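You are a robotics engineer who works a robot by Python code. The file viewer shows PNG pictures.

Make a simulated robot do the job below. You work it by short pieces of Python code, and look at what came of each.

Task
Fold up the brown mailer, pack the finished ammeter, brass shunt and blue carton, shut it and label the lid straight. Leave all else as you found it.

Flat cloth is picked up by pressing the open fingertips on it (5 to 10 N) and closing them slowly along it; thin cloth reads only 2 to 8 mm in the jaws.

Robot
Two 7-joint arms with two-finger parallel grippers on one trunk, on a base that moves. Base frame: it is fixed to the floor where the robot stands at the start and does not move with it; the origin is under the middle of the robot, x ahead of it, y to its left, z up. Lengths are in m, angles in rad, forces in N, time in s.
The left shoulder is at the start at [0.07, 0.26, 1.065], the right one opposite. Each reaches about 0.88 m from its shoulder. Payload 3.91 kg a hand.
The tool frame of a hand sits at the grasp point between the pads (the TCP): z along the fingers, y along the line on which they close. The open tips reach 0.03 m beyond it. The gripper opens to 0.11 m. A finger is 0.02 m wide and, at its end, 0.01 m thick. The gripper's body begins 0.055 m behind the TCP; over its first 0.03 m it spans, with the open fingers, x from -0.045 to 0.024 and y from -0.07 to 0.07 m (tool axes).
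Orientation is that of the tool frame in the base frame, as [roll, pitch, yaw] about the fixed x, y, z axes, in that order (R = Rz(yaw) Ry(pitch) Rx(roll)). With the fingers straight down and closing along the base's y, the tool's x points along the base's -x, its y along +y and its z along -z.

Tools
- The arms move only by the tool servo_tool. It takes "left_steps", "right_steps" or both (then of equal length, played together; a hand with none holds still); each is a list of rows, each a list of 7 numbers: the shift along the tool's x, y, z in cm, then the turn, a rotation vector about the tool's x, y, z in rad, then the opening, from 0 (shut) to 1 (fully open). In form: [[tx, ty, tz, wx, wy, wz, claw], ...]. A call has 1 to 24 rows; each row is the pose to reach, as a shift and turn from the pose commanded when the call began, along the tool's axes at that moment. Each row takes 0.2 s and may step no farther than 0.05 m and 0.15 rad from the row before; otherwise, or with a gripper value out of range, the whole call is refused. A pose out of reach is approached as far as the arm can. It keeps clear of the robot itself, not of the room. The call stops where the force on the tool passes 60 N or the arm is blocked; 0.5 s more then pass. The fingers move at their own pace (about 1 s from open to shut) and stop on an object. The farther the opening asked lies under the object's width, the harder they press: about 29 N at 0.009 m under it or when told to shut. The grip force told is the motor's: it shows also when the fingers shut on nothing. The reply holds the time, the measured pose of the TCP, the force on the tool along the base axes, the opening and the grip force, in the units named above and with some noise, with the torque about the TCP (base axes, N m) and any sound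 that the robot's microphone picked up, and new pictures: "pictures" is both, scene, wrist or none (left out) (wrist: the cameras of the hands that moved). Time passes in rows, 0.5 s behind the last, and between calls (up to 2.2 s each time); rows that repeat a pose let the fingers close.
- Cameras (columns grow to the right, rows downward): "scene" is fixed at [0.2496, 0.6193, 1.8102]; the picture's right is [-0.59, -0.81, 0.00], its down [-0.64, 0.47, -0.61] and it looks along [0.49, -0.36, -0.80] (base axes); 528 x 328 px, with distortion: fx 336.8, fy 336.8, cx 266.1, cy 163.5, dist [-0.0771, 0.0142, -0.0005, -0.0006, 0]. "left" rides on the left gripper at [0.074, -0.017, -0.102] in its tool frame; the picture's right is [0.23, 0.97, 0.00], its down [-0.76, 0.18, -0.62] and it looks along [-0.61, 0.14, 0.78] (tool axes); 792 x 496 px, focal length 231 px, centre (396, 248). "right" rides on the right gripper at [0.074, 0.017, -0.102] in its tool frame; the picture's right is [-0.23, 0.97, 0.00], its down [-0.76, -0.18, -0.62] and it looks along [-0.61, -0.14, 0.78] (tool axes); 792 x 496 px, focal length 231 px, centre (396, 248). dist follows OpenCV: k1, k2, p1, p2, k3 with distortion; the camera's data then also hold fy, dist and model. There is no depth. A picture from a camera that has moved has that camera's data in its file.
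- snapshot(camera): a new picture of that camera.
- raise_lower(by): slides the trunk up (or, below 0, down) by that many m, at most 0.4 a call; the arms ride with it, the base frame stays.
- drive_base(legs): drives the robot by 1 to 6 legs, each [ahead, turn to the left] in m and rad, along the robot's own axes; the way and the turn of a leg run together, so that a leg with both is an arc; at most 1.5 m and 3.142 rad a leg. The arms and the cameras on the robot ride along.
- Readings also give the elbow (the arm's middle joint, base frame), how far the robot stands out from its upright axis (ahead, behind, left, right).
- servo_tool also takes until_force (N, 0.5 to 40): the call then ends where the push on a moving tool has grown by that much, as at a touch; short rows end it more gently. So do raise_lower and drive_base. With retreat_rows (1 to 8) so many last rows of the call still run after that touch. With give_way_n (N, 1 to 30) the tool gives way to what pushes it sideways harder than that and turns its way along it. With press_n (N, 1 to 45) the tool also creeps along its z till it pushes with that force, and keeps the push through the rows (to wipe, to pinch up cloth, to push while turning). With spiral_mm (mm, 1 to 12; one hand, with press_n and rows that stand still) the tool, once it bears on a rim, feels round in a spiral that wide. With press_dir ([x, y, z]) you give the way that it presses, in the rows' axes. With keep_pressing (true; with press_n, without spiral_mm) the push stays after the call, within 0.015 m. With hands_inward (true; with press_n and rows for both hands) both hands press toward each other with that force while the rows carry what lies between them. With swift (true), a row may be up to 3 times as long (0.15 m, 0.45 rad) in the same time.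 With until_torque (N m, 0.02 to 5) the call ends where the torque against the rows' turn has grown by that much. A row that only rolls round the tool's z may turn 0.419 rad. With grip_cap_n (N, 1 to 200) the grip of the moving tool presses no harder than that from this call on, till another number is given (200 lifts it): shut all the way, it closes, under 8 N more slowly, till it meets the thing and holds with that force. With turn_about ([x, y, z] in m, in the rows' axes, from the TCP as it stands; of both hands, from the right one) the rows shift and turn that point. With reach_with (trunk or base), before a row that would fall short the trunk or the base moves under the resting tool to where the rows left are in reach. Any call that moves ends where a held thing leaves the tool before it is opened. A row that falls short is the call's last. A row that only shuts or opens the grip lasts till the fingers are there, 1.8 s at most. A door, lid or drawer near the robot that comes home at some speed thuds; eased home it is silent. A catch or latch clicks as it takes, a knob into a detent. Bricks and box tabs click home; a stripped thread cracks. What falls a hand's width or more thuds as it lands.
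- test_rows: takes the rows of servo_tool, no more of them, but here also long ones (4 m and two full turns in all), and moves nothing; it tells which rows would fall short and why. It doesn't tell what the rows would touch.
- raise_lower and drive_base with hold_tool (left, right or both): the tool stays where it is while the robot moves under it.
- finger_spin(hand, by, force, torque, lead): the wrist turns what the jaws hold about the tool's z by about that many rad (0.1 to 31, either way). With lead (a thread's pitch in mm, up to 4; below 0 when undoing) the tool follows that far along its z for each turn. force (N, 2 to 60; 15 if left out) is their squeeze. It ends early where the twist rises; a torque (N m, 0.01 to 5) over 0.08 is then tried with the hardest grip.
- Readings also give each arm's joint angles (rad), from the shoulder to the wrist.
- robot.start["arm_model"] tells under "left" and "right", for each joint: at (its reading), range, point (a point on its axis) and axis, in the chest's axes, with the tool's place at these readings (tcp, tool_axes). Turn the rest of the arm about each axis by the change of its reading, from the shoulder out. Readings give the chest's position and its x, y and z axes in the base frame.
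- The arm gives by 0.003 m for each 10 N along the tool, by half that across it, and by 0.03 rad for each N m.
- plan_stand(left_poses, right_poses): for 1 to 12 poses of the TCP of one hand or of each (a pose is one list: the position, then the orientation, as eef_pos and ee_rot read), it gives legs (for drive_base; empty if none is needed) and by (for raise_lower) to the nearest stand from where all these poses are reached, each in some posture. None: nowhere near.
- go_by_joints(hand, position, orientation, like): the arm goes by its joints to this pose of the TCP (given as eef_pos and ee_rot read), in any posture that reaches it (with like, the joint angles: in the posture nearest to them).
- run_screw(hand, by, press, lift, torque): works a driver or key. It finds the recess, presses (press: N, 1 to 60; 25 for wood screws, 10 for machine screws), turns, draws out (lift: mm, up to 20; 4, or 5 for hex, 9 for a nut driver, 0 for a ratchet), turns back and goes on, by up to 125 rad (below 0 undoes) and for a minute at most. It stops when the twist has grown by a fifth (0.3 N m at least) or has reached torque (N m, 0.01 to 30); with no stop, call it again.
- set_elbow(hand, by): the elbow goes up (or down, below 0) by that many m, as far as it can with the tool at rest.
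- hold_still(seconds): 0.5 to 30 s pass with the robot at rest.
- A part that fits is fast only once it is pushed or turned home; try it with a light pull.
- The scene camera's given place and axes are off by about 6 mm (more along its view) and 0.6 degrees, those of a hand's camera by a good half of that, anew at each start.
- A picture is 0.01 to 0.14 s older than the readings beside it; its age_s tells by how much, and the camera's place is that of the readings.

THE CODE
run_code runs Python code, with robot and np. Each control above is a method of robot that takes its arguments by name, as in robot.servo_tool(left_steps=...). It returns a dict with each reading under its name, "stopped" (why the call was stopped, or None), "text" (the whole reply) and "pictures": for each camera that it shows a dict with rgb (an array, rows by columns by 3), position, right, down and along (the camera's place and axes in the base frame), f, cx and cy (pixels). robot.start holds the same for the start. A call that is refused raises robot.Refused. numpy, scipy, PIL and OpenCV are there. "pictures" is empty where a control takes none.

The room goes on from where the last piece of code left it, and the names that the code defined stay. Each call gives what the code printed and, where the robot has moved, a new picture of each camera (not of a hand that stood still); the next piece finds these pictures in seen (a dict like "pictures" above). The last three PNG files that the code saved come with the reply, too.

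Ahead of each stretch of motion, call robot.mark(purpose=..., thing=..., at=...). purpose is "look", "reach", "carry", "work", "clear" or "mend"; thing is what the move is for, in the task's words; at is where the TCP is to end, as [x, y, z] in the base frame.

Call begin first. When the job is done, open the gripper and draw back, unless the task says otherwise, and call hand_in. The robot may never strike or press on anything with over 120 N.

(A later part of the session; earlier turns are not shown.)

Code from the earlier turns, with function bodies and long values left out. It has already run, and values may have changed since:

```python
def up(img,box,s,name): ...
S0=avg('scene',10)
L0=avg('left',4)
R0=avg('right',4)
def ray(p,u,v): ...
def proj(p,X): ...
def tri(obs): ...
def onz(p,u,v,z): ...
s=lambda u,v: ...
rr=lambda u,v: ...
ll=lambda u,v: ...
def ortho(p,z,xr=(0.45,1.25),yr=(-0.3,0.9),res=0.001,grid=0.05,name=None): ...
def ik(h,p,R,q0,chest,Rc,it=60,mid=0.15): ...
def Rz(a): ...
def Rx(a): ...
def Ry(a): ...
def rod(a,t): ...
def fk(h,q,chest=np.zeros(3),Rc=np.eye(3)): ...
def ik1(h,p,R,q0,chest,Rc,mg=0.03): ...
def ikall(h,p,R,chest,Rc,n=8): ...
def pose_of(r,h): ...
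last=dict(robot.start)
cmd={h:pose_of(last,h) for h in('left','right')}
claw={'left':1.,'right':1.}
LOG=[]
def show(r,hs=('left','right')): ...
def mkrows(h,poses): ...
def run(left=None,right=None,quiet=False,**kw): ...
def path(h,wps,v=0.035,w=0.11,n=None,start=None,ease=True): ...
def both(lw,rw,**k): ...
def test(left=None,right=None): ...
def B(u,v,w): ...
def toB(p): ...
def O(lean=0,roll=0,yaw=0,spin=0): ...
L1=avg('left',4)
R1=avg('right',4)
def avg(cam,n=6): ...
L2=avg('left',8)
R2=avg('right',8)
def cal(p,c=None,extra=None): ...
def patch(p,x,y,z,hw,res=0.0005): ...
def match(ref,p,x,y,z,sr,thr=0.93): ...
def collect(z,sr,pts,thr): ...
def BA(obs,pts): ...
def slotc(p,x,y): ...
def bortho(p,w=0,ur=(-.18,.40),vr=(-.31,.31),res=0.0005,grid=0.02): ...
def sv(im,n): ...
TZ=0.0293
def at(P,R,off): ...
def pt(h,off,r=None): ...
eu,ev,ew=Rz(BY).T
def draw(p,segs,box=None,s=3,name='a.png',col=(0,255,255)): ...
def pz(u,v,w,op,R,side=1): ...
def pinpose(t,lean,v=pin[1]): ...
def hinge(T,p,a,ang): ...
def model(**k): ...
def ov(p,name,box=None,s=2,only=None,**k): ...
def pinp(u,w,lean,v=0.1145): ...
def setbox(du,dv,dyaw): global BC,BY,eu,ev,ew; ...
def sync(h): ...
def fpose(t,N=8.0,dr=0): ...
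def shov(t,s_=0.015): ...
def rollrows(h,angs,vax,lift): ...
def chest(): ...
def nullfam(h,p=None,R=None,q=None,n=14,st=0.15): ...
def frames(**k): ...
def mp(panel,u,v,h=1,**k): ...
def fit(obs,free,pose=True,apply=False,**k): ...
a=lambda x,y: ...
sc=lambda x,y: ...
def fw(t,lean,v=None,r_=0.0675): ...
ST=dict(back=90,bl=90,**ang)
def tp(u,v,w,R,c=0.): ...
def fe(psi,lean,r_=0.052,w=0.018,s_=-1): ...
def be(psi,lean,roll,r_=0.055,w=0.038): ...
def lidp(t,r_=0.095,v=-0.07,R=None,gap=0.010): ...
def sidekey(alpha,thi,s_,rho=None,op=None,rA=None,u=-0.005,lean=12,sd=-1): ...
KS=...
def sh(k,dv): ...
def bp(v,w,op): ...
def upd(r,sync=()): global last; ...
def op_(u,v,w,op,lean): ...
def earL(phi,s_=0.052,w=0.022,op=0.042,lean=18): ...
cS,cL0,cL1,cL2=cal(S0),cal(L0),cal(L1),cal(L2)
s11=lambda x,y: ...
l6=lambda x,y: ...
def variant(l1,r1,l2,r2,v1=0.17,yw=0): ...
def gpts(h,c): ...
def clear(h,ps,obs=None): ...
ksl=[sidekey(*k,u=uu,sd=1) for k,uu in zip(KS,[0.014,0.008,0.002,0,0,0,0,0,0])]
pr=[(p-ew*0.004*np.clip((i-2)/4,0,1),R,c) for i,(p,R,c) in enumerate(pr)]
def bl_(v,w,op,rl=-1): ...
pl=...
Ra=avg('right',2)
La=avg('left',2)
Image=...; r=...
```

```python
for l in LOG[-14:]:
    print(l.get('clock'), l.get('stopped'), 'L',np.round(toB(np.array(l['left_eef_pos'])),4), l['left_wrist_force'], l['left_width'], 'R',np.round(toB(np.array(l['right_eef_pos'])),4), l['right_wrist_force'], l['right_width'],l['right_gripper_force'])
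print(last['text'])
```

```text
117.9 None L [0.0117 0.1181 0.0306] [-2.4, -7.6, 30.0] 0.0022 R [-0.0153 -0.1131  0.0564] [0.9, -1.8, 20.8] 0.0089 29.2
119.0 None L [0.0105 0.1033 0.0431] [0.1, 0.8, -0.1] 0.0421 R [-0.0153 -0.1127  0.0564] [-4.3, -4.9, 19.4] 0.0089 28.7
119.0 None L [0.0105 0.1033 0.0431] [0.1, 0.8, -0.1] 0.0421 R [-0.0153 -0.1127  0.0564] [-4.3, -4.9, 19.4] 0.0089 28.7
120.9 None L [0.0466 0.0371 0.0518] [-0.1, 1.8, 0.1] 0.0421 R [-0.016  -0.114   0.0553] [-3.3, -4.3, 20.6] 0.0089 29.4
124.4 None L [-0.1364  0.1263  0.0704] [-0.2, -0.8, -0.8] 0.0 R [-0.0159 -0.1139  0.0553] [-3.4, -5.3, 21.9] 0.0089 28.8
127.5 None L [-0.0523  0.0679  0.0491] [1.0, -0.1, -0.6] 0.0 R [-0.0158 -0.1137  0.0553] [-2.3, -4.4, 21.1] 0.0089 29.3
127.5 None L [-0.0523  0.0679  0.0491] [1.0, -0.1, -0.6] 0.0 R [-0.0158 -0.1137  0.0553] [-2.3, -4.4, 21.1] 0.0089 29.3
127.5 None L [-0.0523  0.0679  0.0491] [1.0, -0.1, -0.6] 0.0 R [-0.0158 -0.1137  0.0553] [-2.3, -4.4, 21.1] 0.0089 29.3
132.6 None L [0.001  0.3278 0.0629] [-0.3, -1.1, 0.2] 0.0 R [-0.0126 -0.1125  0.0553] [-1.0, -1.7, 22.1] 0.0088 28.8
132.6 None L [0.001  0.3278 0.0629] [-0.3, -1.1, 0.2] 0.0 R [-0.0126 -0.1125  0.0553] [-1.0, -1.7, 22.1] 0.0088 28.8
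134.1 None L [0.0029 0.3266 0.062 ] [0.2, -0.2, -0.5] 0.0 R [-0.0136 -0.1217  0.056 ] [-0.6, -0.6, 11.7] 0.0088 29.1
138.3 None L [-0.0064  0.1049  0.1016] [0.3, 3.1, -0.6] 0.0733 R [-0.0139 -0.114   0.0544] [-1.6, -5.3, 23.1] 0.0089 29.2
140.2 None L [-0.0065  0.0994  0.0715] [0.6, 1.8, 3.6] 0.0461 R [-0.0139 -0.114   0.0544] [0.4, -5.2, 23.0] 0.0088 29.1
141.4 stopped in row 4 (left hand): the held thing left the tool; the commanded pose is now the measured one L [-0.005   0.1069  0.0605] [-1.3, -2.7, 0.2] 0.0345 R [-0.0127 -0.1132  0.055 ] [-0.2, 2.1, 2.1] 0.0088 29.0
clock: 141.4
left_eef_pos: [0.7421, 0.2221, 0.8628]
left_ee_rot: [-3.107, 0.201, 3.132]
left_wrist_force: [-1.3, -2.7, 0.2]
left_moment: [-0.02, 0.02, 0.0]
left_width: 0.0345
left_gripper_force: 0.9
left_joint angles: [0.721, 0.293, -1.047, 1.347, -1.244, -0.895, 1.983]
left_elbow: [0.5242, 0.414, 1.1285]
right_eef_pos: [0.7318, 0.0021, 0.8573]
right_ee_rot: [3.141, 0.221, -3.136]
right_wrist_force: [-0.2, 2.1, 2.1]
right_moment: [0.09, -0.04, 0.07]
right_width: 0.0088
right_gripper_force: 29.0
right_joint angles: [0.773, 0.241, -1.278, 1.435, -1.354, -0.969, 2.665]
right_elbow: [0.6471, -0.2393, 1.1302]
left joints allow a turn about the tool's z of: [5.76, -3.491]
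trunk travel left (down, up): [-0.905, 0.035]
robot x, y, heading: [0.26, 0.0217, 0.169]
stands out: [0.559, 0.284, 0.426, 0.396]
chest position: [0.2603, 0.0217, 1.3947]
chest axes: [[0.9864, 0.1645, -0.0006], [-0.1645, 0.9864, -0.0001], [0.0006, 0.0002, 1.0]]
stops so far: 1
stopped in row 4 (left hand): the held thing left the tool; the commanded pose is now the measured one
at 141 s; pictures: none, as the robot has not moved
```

```python
sync('right'); p,R=cmd['right']
robot.mark(purpose='work',thing='brown mailer (hold it down)',at=(p+[0,0,-0.003]).tolist())
r=run(right=[(p+[0,0,-0.003],R,0),(p+[0,0,-0.005],R,0)],press_n=25,press_dir=(R.T@[0,0,-1]).tolist(),keep_pressing=True)
rows=[bl_(0.092,0.032,0.034),bl_(0.096,0.0325,0.034),bl_(0.100,0.034,0.034),bl_(0.105,0.036,0.034),bl_(0.110,0.0375,0.034),bl_(0.114,0.038,0.034)]
robot.mark(purpose='work',thing='brown mailer, left inner wall',at=rows[-1][0].tolist())
if not r['stopped']:
    r=run(left=rows); show(r,('right',))
    p,R=pose_of(last,'left'); print('B tip',toB(p+R@np.array([0,-last['left_width']/2,TZ])))
```

```text
t 142.1 stopped: None
 right: p [0.7316 0.0024 0.8571] err mm [-0.5 -1.2 10.4] rot err 0.000 F [-2.7, -2.9, 32.2] M [-0.2, 0.17, 0.03] w 0.009 g 29.3 q [ 0.77  0.23 -1.28  1.41 -1.34 -0.97  2.64]
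  > right joints allow a turn about the tool's z of: [3.316, -6.283]
  > stops so far: 1
t 143.7 stopped: None
 left: p [0.7376 0.2398 0.8682] err mm [-3.6 -6.9 -0.4] rot err 0.019 F [-0.3, -12.1, -1.9] M [-0.34, 0.0, 0.04] w 0.0363 g 6.7 q [ 0.71  0.34 -1.03  1.4  -1.25 -0.89  1.98]
  > left joints allow a turn about the tool's z of: [5.76, -3.665]
  > stops so far: 1
t 143.7 stopped: None
 right: p [0.732  0.0064 0.856 ] err mm [-0.1  2.8  9.3] rot err 0.014 F [1.3, 5.7, 22.9] M [0.13, 0.16, 0.04] w 0.0089 g 28.9 q [ 0.77  0.24 -1.28  1.43 -1.32 -0.97  2.64]
  > left joints allow a turn about the tool's z of: [5.76, -3.665]
  > stops so far: 1
B tip [-0.0034  0.1054  0.0379]
at 144 s; pictures: scene, right, left
```

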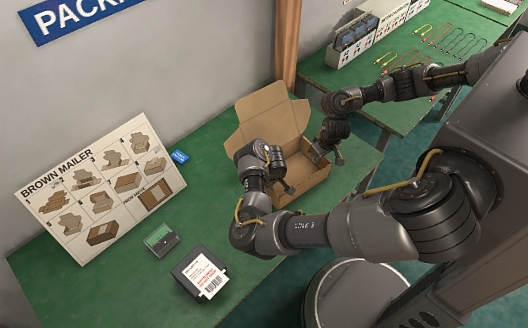

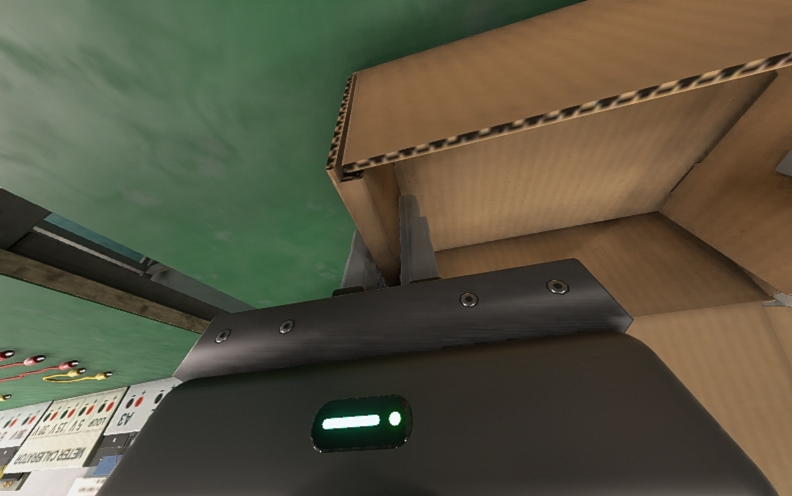

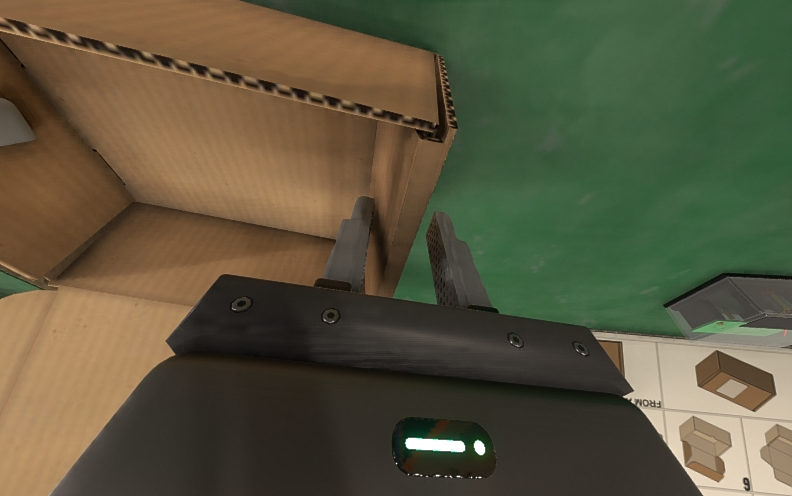

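```python
for l in LOG[-26:-14]:
    print(l.get('clock'), l.get('stopped'), 'L',np.round(toB(np.array(l['left_eef_pos'])),4), l['left_wrist_force'], l['left_width'], 'R',np.round(toB(np.array(l['right_eef_pos'])),4), l['right_wrist_force'], l['right_width'],l['right_gripper_force'])
up(seen['right']['rgb'],(600,60,792,330),4,'/tmp/a.png')
up(seen['left']['rgb'],(300,30,520,330),4,'/tmp/b.png')
```

```text
109.0 None L [0.0127 0.1249 0.0317] [0.2, 0.8, 5.6] 0.0026 R [-0.0101 -0.0977  0.0612] [-0.3, 0.9, 0.6] 0.029 1.1
109.0 None L [0.0127 0.1249 0.0317] [0.2, 0.8, 5.6] 0.0026 R [-0.0101 -0.0977  0.0612] [-0.3, 0.9, 0.6] 0.029 1.1
110.9 None L [0.0116 0.1226 0.0307] [-1.3, -4.5, 4.0] 0.0026 R [-0.0113 -0.1059  0.0608] [1.8, 7.5, 5.1] 0.0221 21.5
110.9 None L [0.0116 0.1226 0.0307] [-1.3, -4.5, 4.0] 0.0026 R [-0.0113 -0.1059  0.0608] [1.8, 7.5, 5.1] 0.0221 21.5
112.2 None L [0.0115 0.1225 0.0304] [-5.9, -2.0, 36.6] 0.0026 R [-0.0125 -0.107   0.0614] [6.2, 5.6, 5.3] 0.0191 20.1
114.0 None L [0.0107 0.123  0.0328] [-5.5, -6.2, 32.8] 0.0026 R [-0.0137 -0.1247  0.066 ] [2.0, 14.4, -4.2] 0.0363 7.2
115.7 None L [0.0117 0.1183 0.0306] [-5.2, -8.7, 30.0] 0.0022 R [-0.0147 -0.1139  0.0648] [1.8, 3.7, 0.1] 0.0087 29.1
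117.3 None L [0.0117 0.118  0.0306] [-2.7, -7.8, 30.5] 0.0022 R [-0.0154 -0.1132  0.0569] [0.8, -1.6, 15.7] 0.0096 13.8
117.9 None L [0.0117 0.1181 0.0306] [-2.4, -7.6, 30.0] 0.0022 R [-0.0153 -0.1131  0.0564] [0.9, -1.8, 20.8] 0.0089 29.2
117.9 None L [0.0117 0.1181 0.0306] [-2.4, -7.6, 30.0] 0.0022 R [-0.0153 -0.1131  0.0564] [0.9, -1.8, 20.8] 0.0089 29.2
119.0 None L [0.0105 0.1033 0.0431] [0.1, 0.8, -0.1] 0.0421 R [-0.0153 -0.1127  0.0564] [-4.3, -4.9, 19.4] 0.0089 28.7
119.0 None L [0.0105 0.1033 0.0431] [0.1, 0.8, -0.1] 0.0421 R [-0.0153 -0.1127  0.0564] [-4.3, -4.9, 19.4] 0.0089 28.7
at 144 s; pictures: a.png, b.png
```

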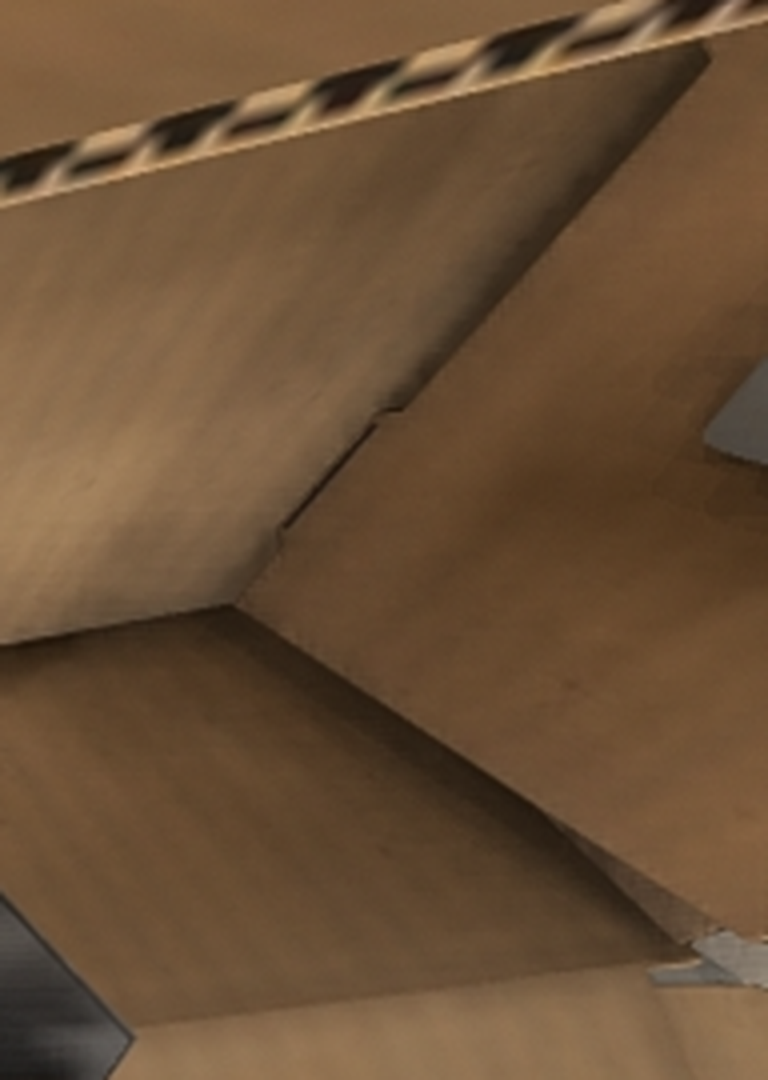

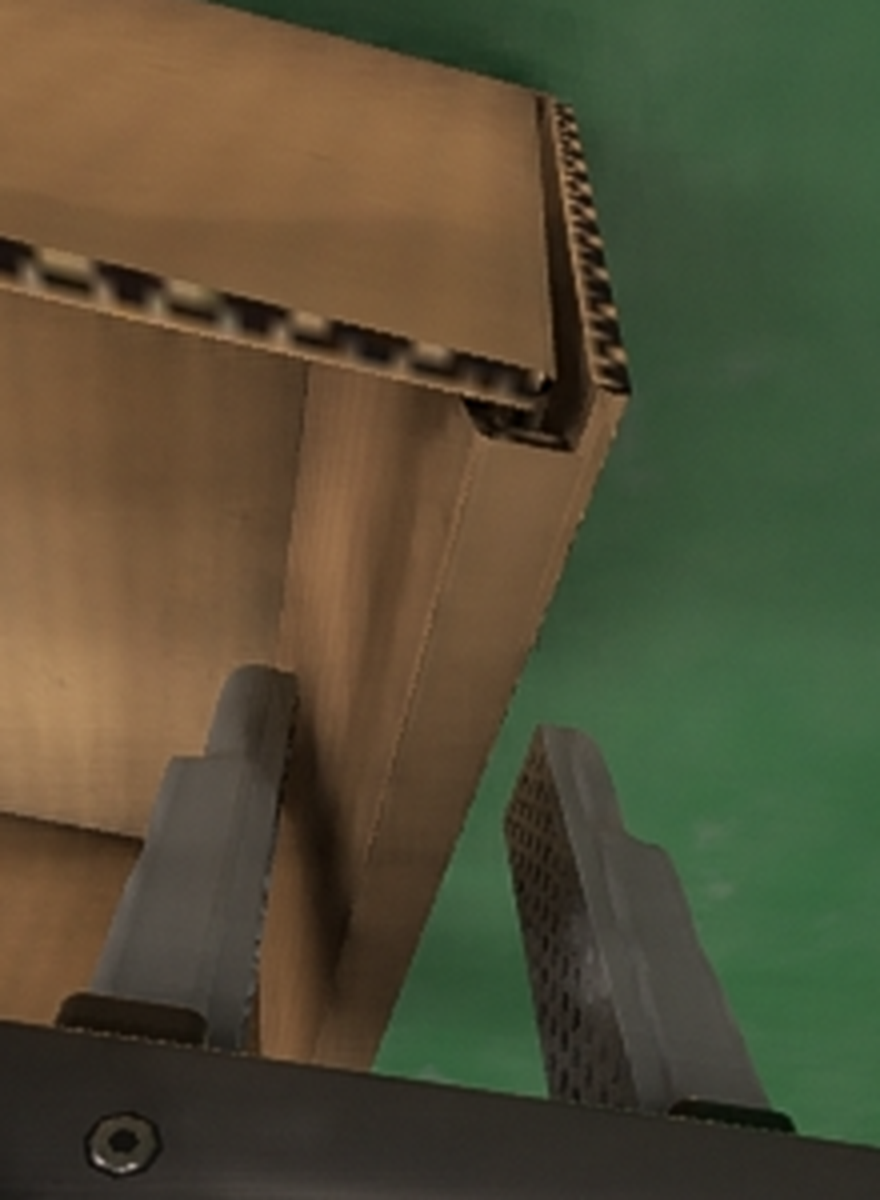

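```python
rows=[bl_(0.117,0.038,0.031),bl_(0.1185,0.038,0.026),bl_(0.1185,0.038,0.020),bl_(0.1175,0.038,0.014),bl_(0.1155,0.0375,0.009)]
rows.append((rows[-1][0],rows[-1][1],0.0))
robot.mark(purpose='work',thing='brown mailer, left inner wall',at=rows[-1][0].tolist())
r=run(left=rows,grip_cap_n=28); show(r,('right',)); print(toB(pose_of(last,'left')[0]),toB(pose_of(last,'right')[0]))
```

```text
t 145.3 stopped: None
 left: p [0.7392 0.2377 0.8685] err mm [-1.9  2.   0.1] rot err 0.014 F [-0.2, 3.1, 1.4] M [0.14, 0.1, 0.23] w 0.0092 g 28.9 q [ 0.72  0.31 -1.04  1.37 -1.27 -0.92  2.01]
  > left joints allow a turn about the tool's z of: [5.76, -3.665]
  > stops so far: 1
t 145.3 stopped: None
 right: p [0.7326 0.0082 0.8562] err mm [0.5 4.6 9.5] rot err 0.011 F [-1.0, 7.4, 27.3] M [-0.01, 0.2, -0.05] w 0.0088 g 29.1 q [ 0.77  0.24 -1.27  1.42 -1.32 -0.97  2.64]
  > left joints allow a turn about the tool's z of: [5.76, -3.665]
  > stops so far: 1
[-0.008   0.1224  0.0662] [-0.012  -0.1071  0.0539]
at 145 s; pictures: scene, left
```

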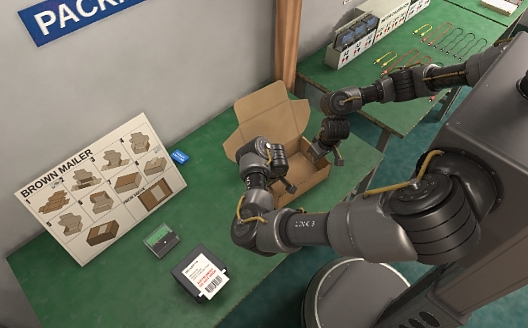

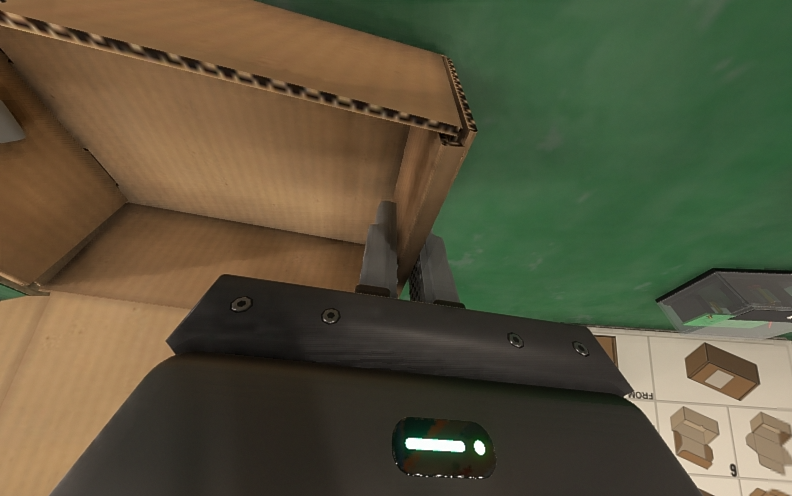

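```python
p,R=cmd['left']; p=p+[-0.001,0.001,0]
rows=[(p+[0,0,-d],R,0) for d in (0.0,0.002,0.005,0.008,0.011,0.014)]
robot.mark(purpose='work',thing='brown mailer, left tabs into their slots',at=rows[-1][0].tolist())
r=run(left=rows,grip_cap_n=13); show(r,('right',)); print(toB(pose_of(last,'left')[0]),toB(pose_of(last,'right')[0]))
```

```text
t 146.9 stopped: None
 left: p [0.7386 0.2373 0.8603] err mm [-1.5  0.6  5.9] rot err 0.016 F [-1.2, 1.2, 15.0] M [0.21, -0.03, 0.24] w 0.0099 g 13.8 q [ 0.71  0.32 -1.05  1.36 -1.22 -0.92  1.96]
  > left joints allow a turn about the tool's z of: [5.76, -3.491]
  > stops so far: 1
t 146.9 stopped: None
 right: p [0.7326 0.0083 0.8562] err mm [0.5 4.7 9.5] rot err 0.007 F [2.3, 8.7, 24.2] M [-0.11, 0.23, 0.0] w 0.0088 g 29.0 q [ 0.77  0.23 -1.27  1.41 -1.33 -0.97  2.64]
  > left joints allow a turn about the tool's z of: [5.76, -3.491]
  > stops so far: 1
[-0.0086  0.122   0.058 ] [-0.012  -0.107   0.0539]
at 147 s; pictures: scene, left
```

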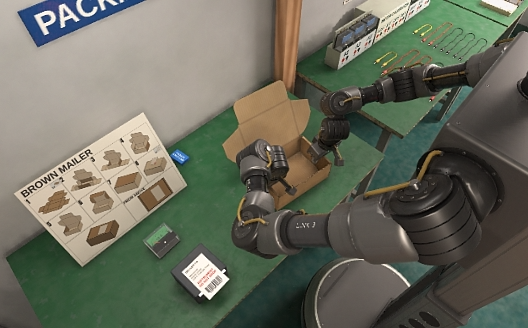

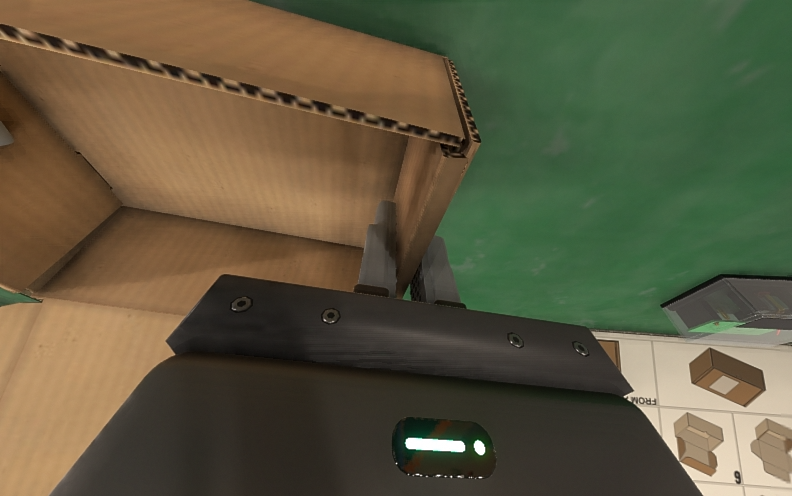

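```python
for l in LOG:
    if 'click' in l.get('text',''): print(l.get('clock'),[x for x in l['text'].split('\n') if 'click' in x])
pr=avg('right',4)
up(pr['rgb'],(600,60,792,330),4,'/tmp/a.png')
pl=avg('left',4)
up(pl['rgb'],(330,30,520,330),4,'/tmp/b.png')
```

```text
117.3 ['heard: click, click']
at 147 s; pictures: a.png, b.png
```

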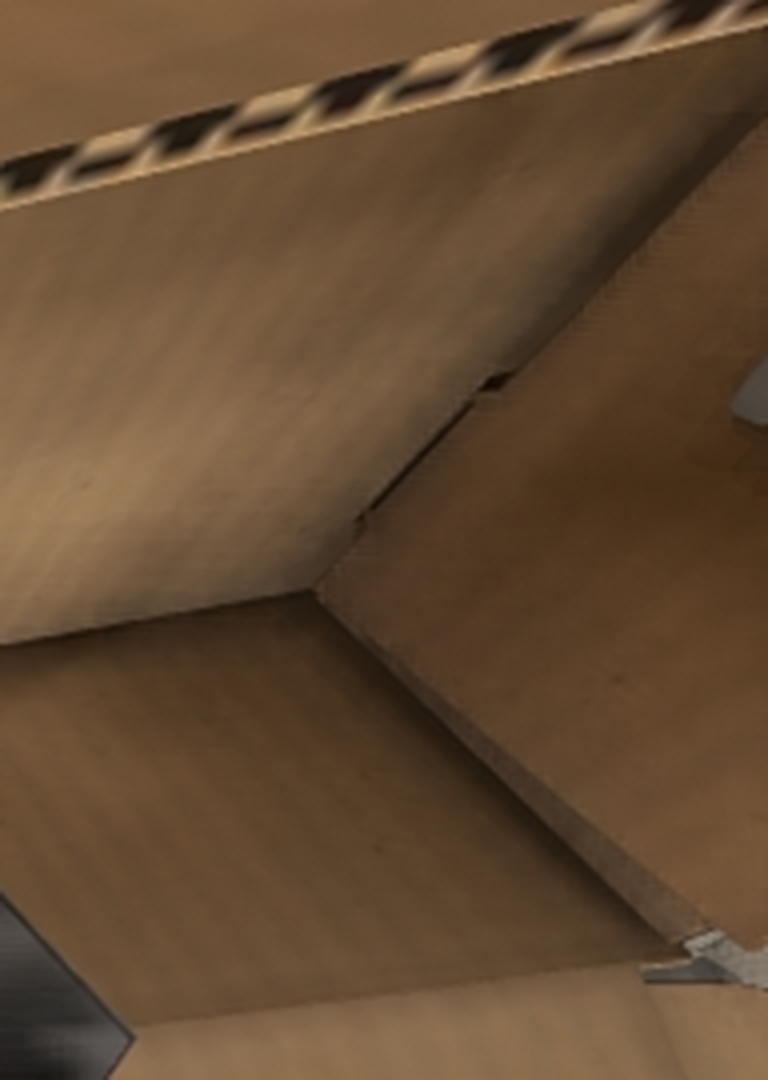

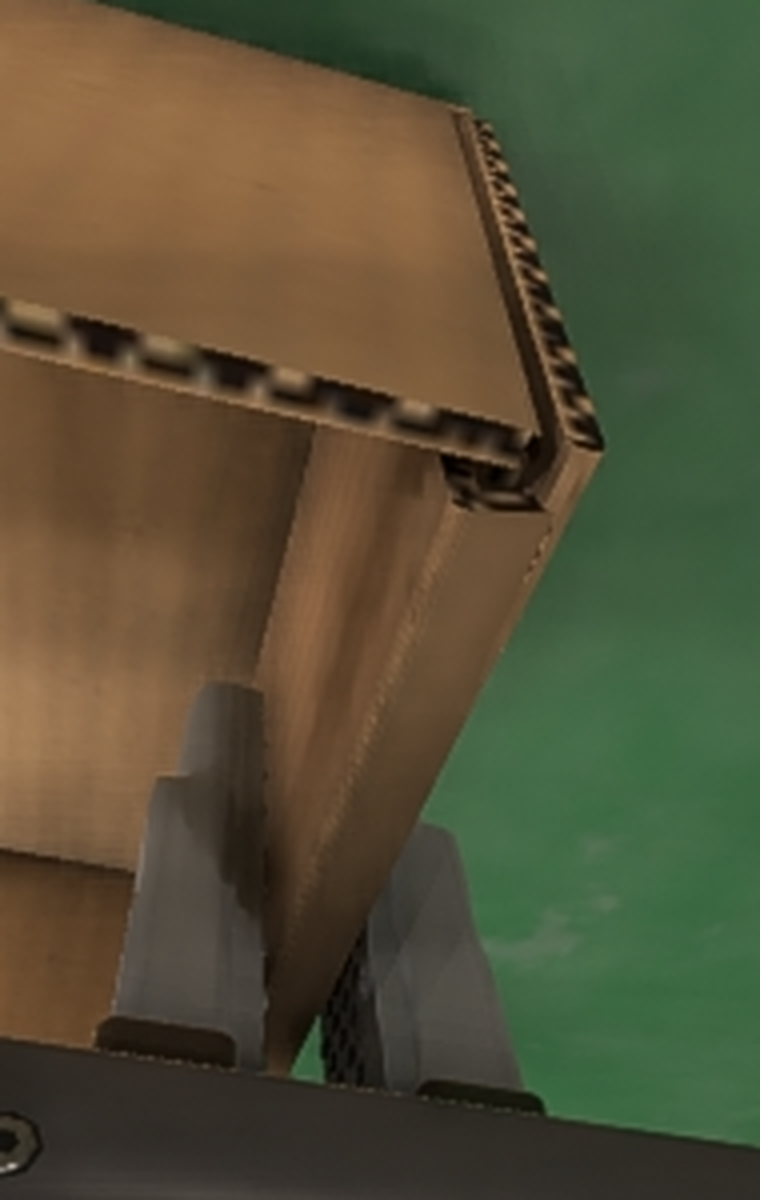

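```python
p,R=cmd['left']
rows=[(p+[0,0.0003*i,-d],O(12,-1+0.6*i),0) for i,d in enumerate((0.002,0.005,0.008,0.011,0.011),1)]
robot.mark(purpose='work',thing='brown mailer, left tabs into their slots',at=rows[-1][0].tolist())
r=run(left=rows,grip_cap_n=17); show(r,('right',)); print(toB(pose_of(last,'left')[0]),toB(pose_of(last,'right')[0]))
pr=avg('right',3)
up(pr['rgb'],(600,60,792,330),4,'/tmp/a.png')
```

```text
t 148.1 stopped: None
 left: p [0.7394 0.2373 0.8515] err mm [-0.7 -0.9  8.1] rot err 0.024 F [-0.6, 0.7, 18.8] M [-0.5, 0.08, 0.16] w 0.0095 g 16.5 q [ 0.7   0.31 -1.07  1.33 -1.18 -0.94  1.93]
  > left joints allow a turn about the tool's z of: [5.76, -3.491]
  > heard: click, click
  > stops so far: 1
t 148.1 stopped: None
 right: p [0.7326 0.0081 0.8562] err mm [0.5 4.5 9.5] rot err 0.007 F [2.0, 9.2, 24.5] M [-0.07, 0.09, -0.03] w 0.0088 g 29.5 q [ 0.77  0.23 -1.27  1.41 -1.33 -0.97  2.64]
  > left joints allow a turn about the tool's z of: [5.76, -3.491]
  > heard: click, click
  > stops so far: 1
[-0.0078  0.1221  0.0492] [-0.012  -0.1072  0.0539]
at 148 s; pictures: scene, left, a.png
```

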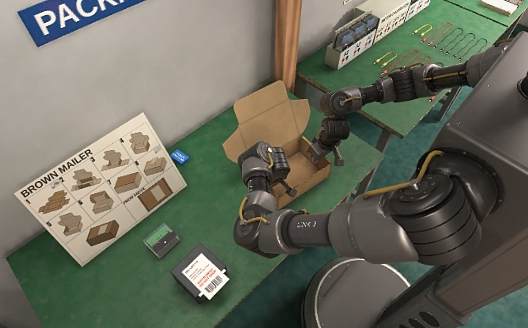

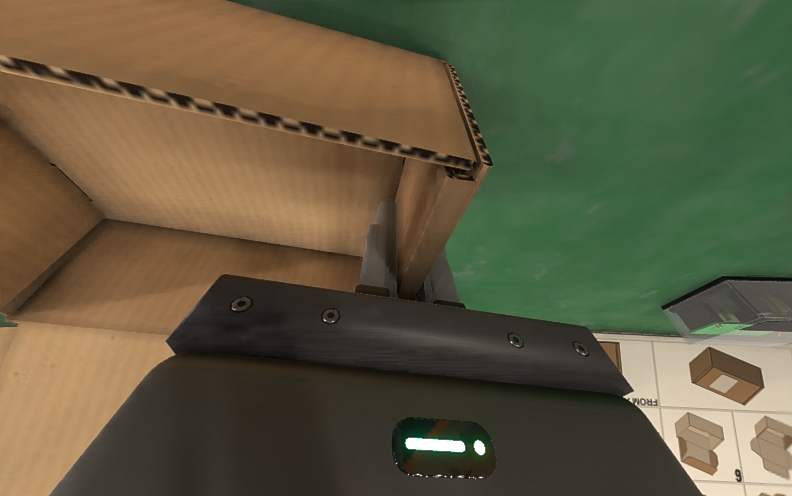

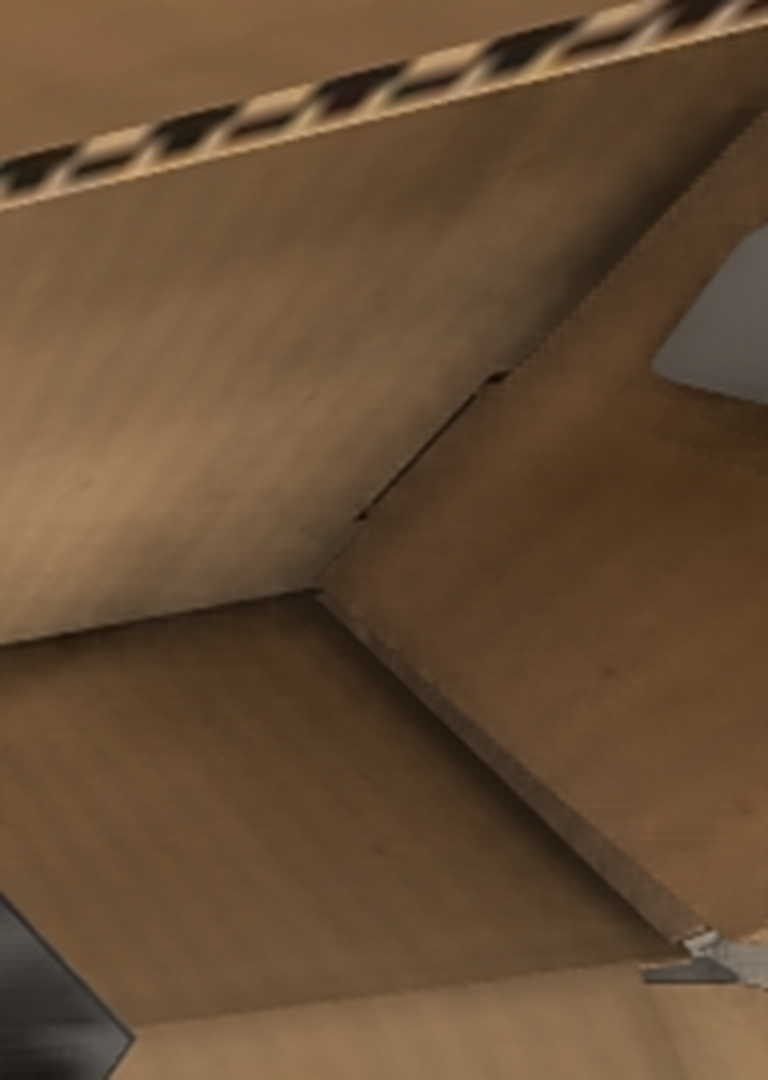

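```python
for n_,p_ in (('S0',S0),('R0',R0),('L0',L0)):
    print(n_, type(p_), p_['rgb'].shape if isinstance(p_,dict) else None, np.round(p_['position'],3))
up(S0['rgb'],(0,0,528,328),3,'/tmp/a.png')
sv_=Image.fromarray(R0['rgb']).save('/tmp/b.png'); Image.fromarray(L0['rgb']).save('/tmp/c.png')
```

```text
S0 <class 'dict'> (328, 528, 3) [0.25  0.619 1.81 ]
R0 <class 'dict'> (496, 792, 3) [ 0.481 -0.396  1.159]
L0 <class 'dict'> (496, 792, 3) [0.311 0.484 1.151]
at 148 s; pictures: a.png, b.png, c.png
```

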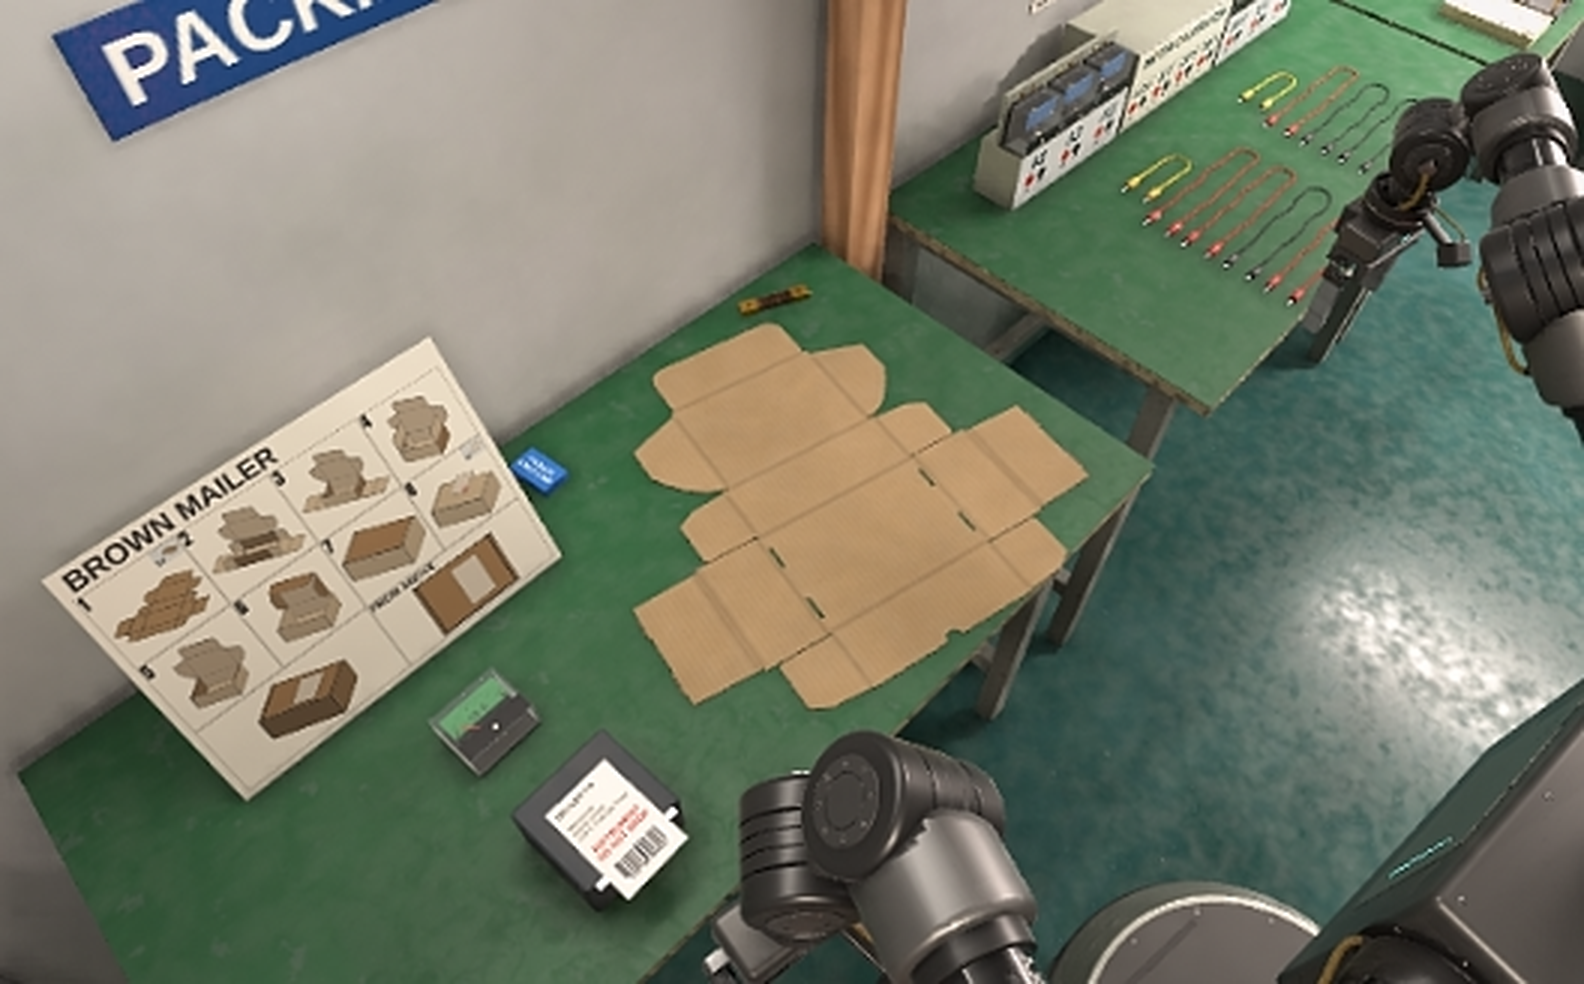

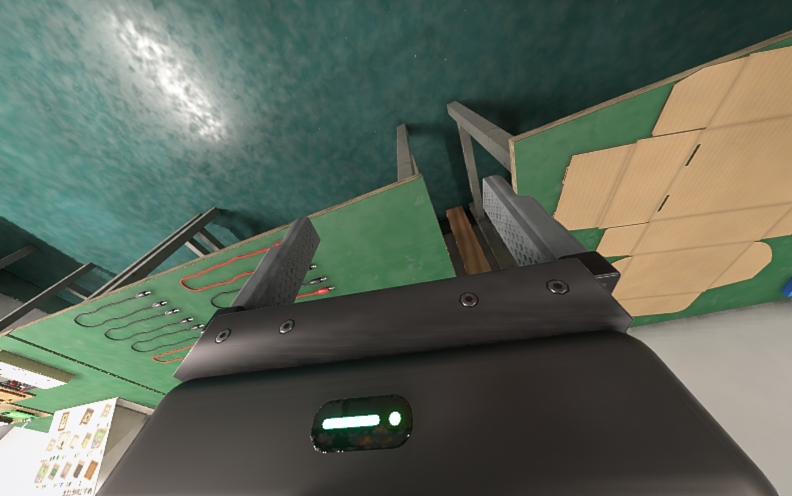

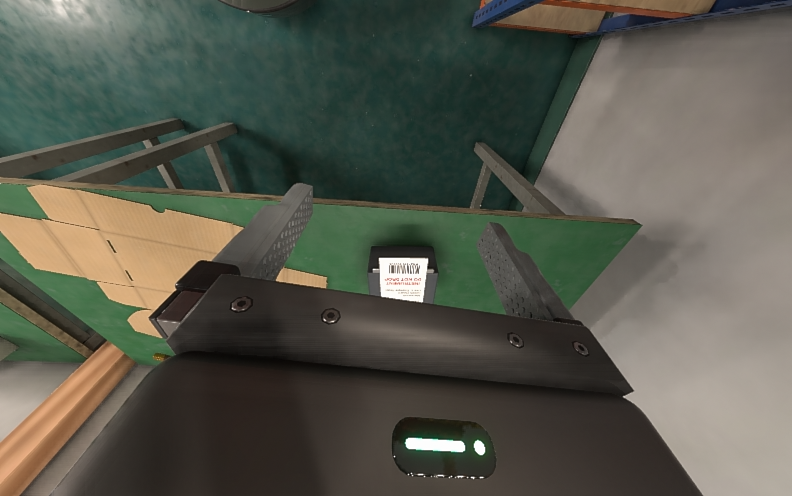

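```python
a=ortho(cS,0.81,(1.08,1.24),(-0.12,0.08),res=0.00025,grid=0.02)
b=ortho(cS,0.82,(1.0,1.16),(0.31,0.51),res=0.00025,grid=0.02)
Image.fromarray(np.hstack([a,b])).save('/tmp/a.png')
sc=avg('scene',8); csc=cal(sc)
up(sc['rgb'],(160,140,200,175),20,'/tmp/b.png')
up(S0['rgb'],(238,85,280,115),20,'/tmp/c.png')
print('leg foot',onz(cS,988/3,718/3,0))
ch,Rc=chest(); print(fk('right',np.array(last['right_joint angles']),ch,Rc)[2].round(3))
```

```text
leg foot [ 0.671  -0.1834  0.    ]
[[ 0.355 -0.152  1.395]
 [ 0.367 -0.224  1.395]
 [ 0.447 -0.237  1.316]
 [ 0.641 -0.236  1.133]
 [ 0.734 -0.025  1.097]
 [ 0.689  0.006  1.042]
 [ 0.702  0.006  0.988]]
at 148 s; pictures: a.png, b.png, c.png
```

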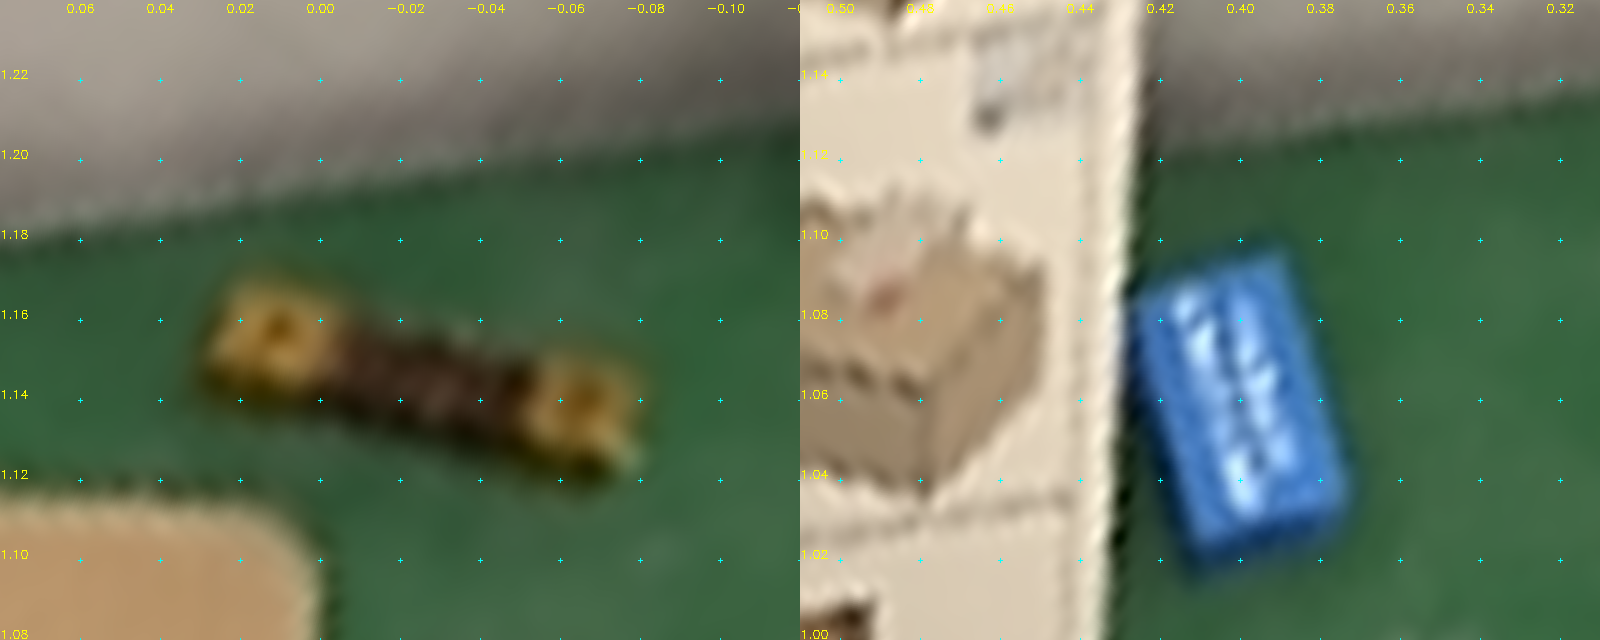

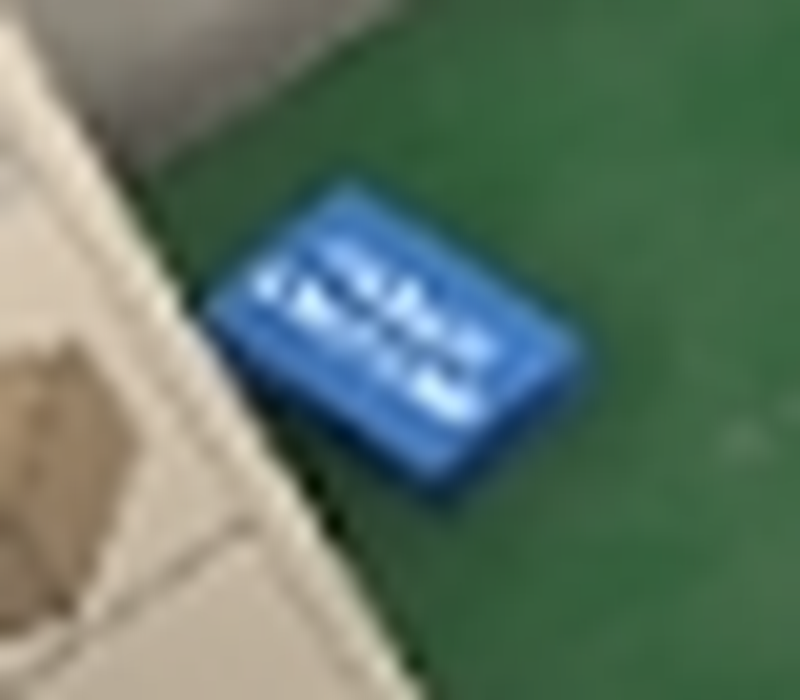

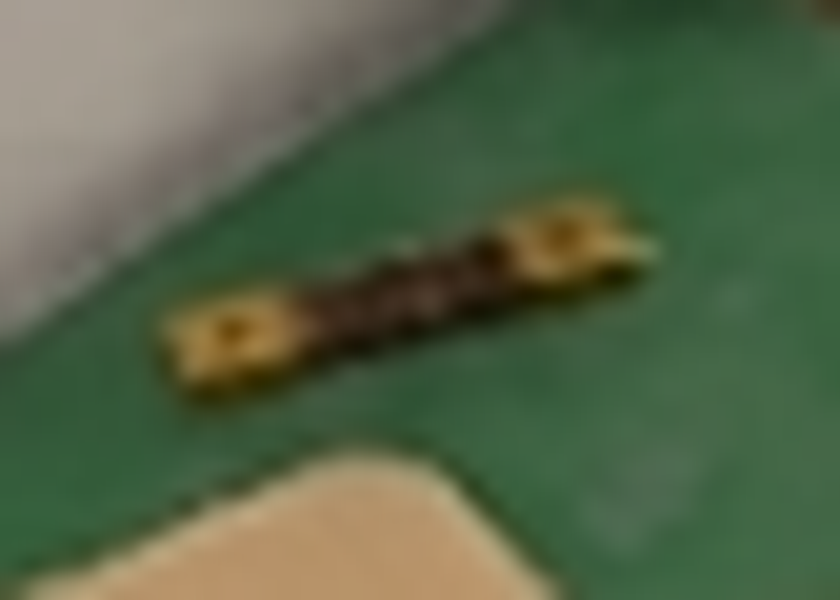

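```python
ims=[Image.fromarray(p_['rgb']) for p_ in (L1,L2,R1,R2)]
W=Image.new('RGB',(1584,992))
for i,m in enumerate(ims): W.paste(m,((i%2)*792,(i//2)*496))
W.save('/tmp/a.png')
print([np.round(p_['position'],3) for p_ in (L1,L2,R1,R2)])
# card as rectangle from scene
bl=onz(cS,248/3,800/3,0.8); br=onz(cS,562/3,555/3,0.8); print(bl,br,np.linalg.norm(bl-br),np.degrees(np.arctan2(*(bl-br)[[1,0]])))
e=(bl-br)/np.linalg.norm(bl-br)
for P0,(u,v) in ((bl,(42/3,580/3)),(br,(430/3,338/3))):
    o,d=ray(cS,u,v); t=((P0-o)@e)/(d@e); print(o+t*d)
for u,v in ((20/3,775/3),(815/3,243/3),(620/3,372/3)): print('back edge',onz(cS,u,v,0.8))
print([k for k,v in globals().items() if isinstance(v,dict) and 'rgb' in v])
```

```text
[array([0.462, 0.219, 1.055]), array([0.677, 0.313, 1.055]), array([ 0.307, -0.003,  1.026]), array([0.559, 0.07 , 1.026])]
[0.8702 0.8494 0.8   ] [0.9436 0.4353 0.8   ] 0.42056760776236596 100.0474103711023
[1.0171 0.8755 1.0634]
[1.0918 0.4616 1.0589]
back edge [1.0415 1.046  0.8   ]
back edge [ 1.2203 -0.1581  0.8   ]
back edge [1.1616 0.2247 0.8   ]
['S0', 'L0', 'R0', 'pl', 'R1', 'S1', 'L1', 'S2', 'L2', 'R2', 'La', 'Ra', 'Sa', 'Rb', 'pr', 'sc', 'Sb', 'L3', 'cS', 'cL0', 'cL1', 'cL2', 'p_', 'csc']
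at 148 s; pictures: a.png
```

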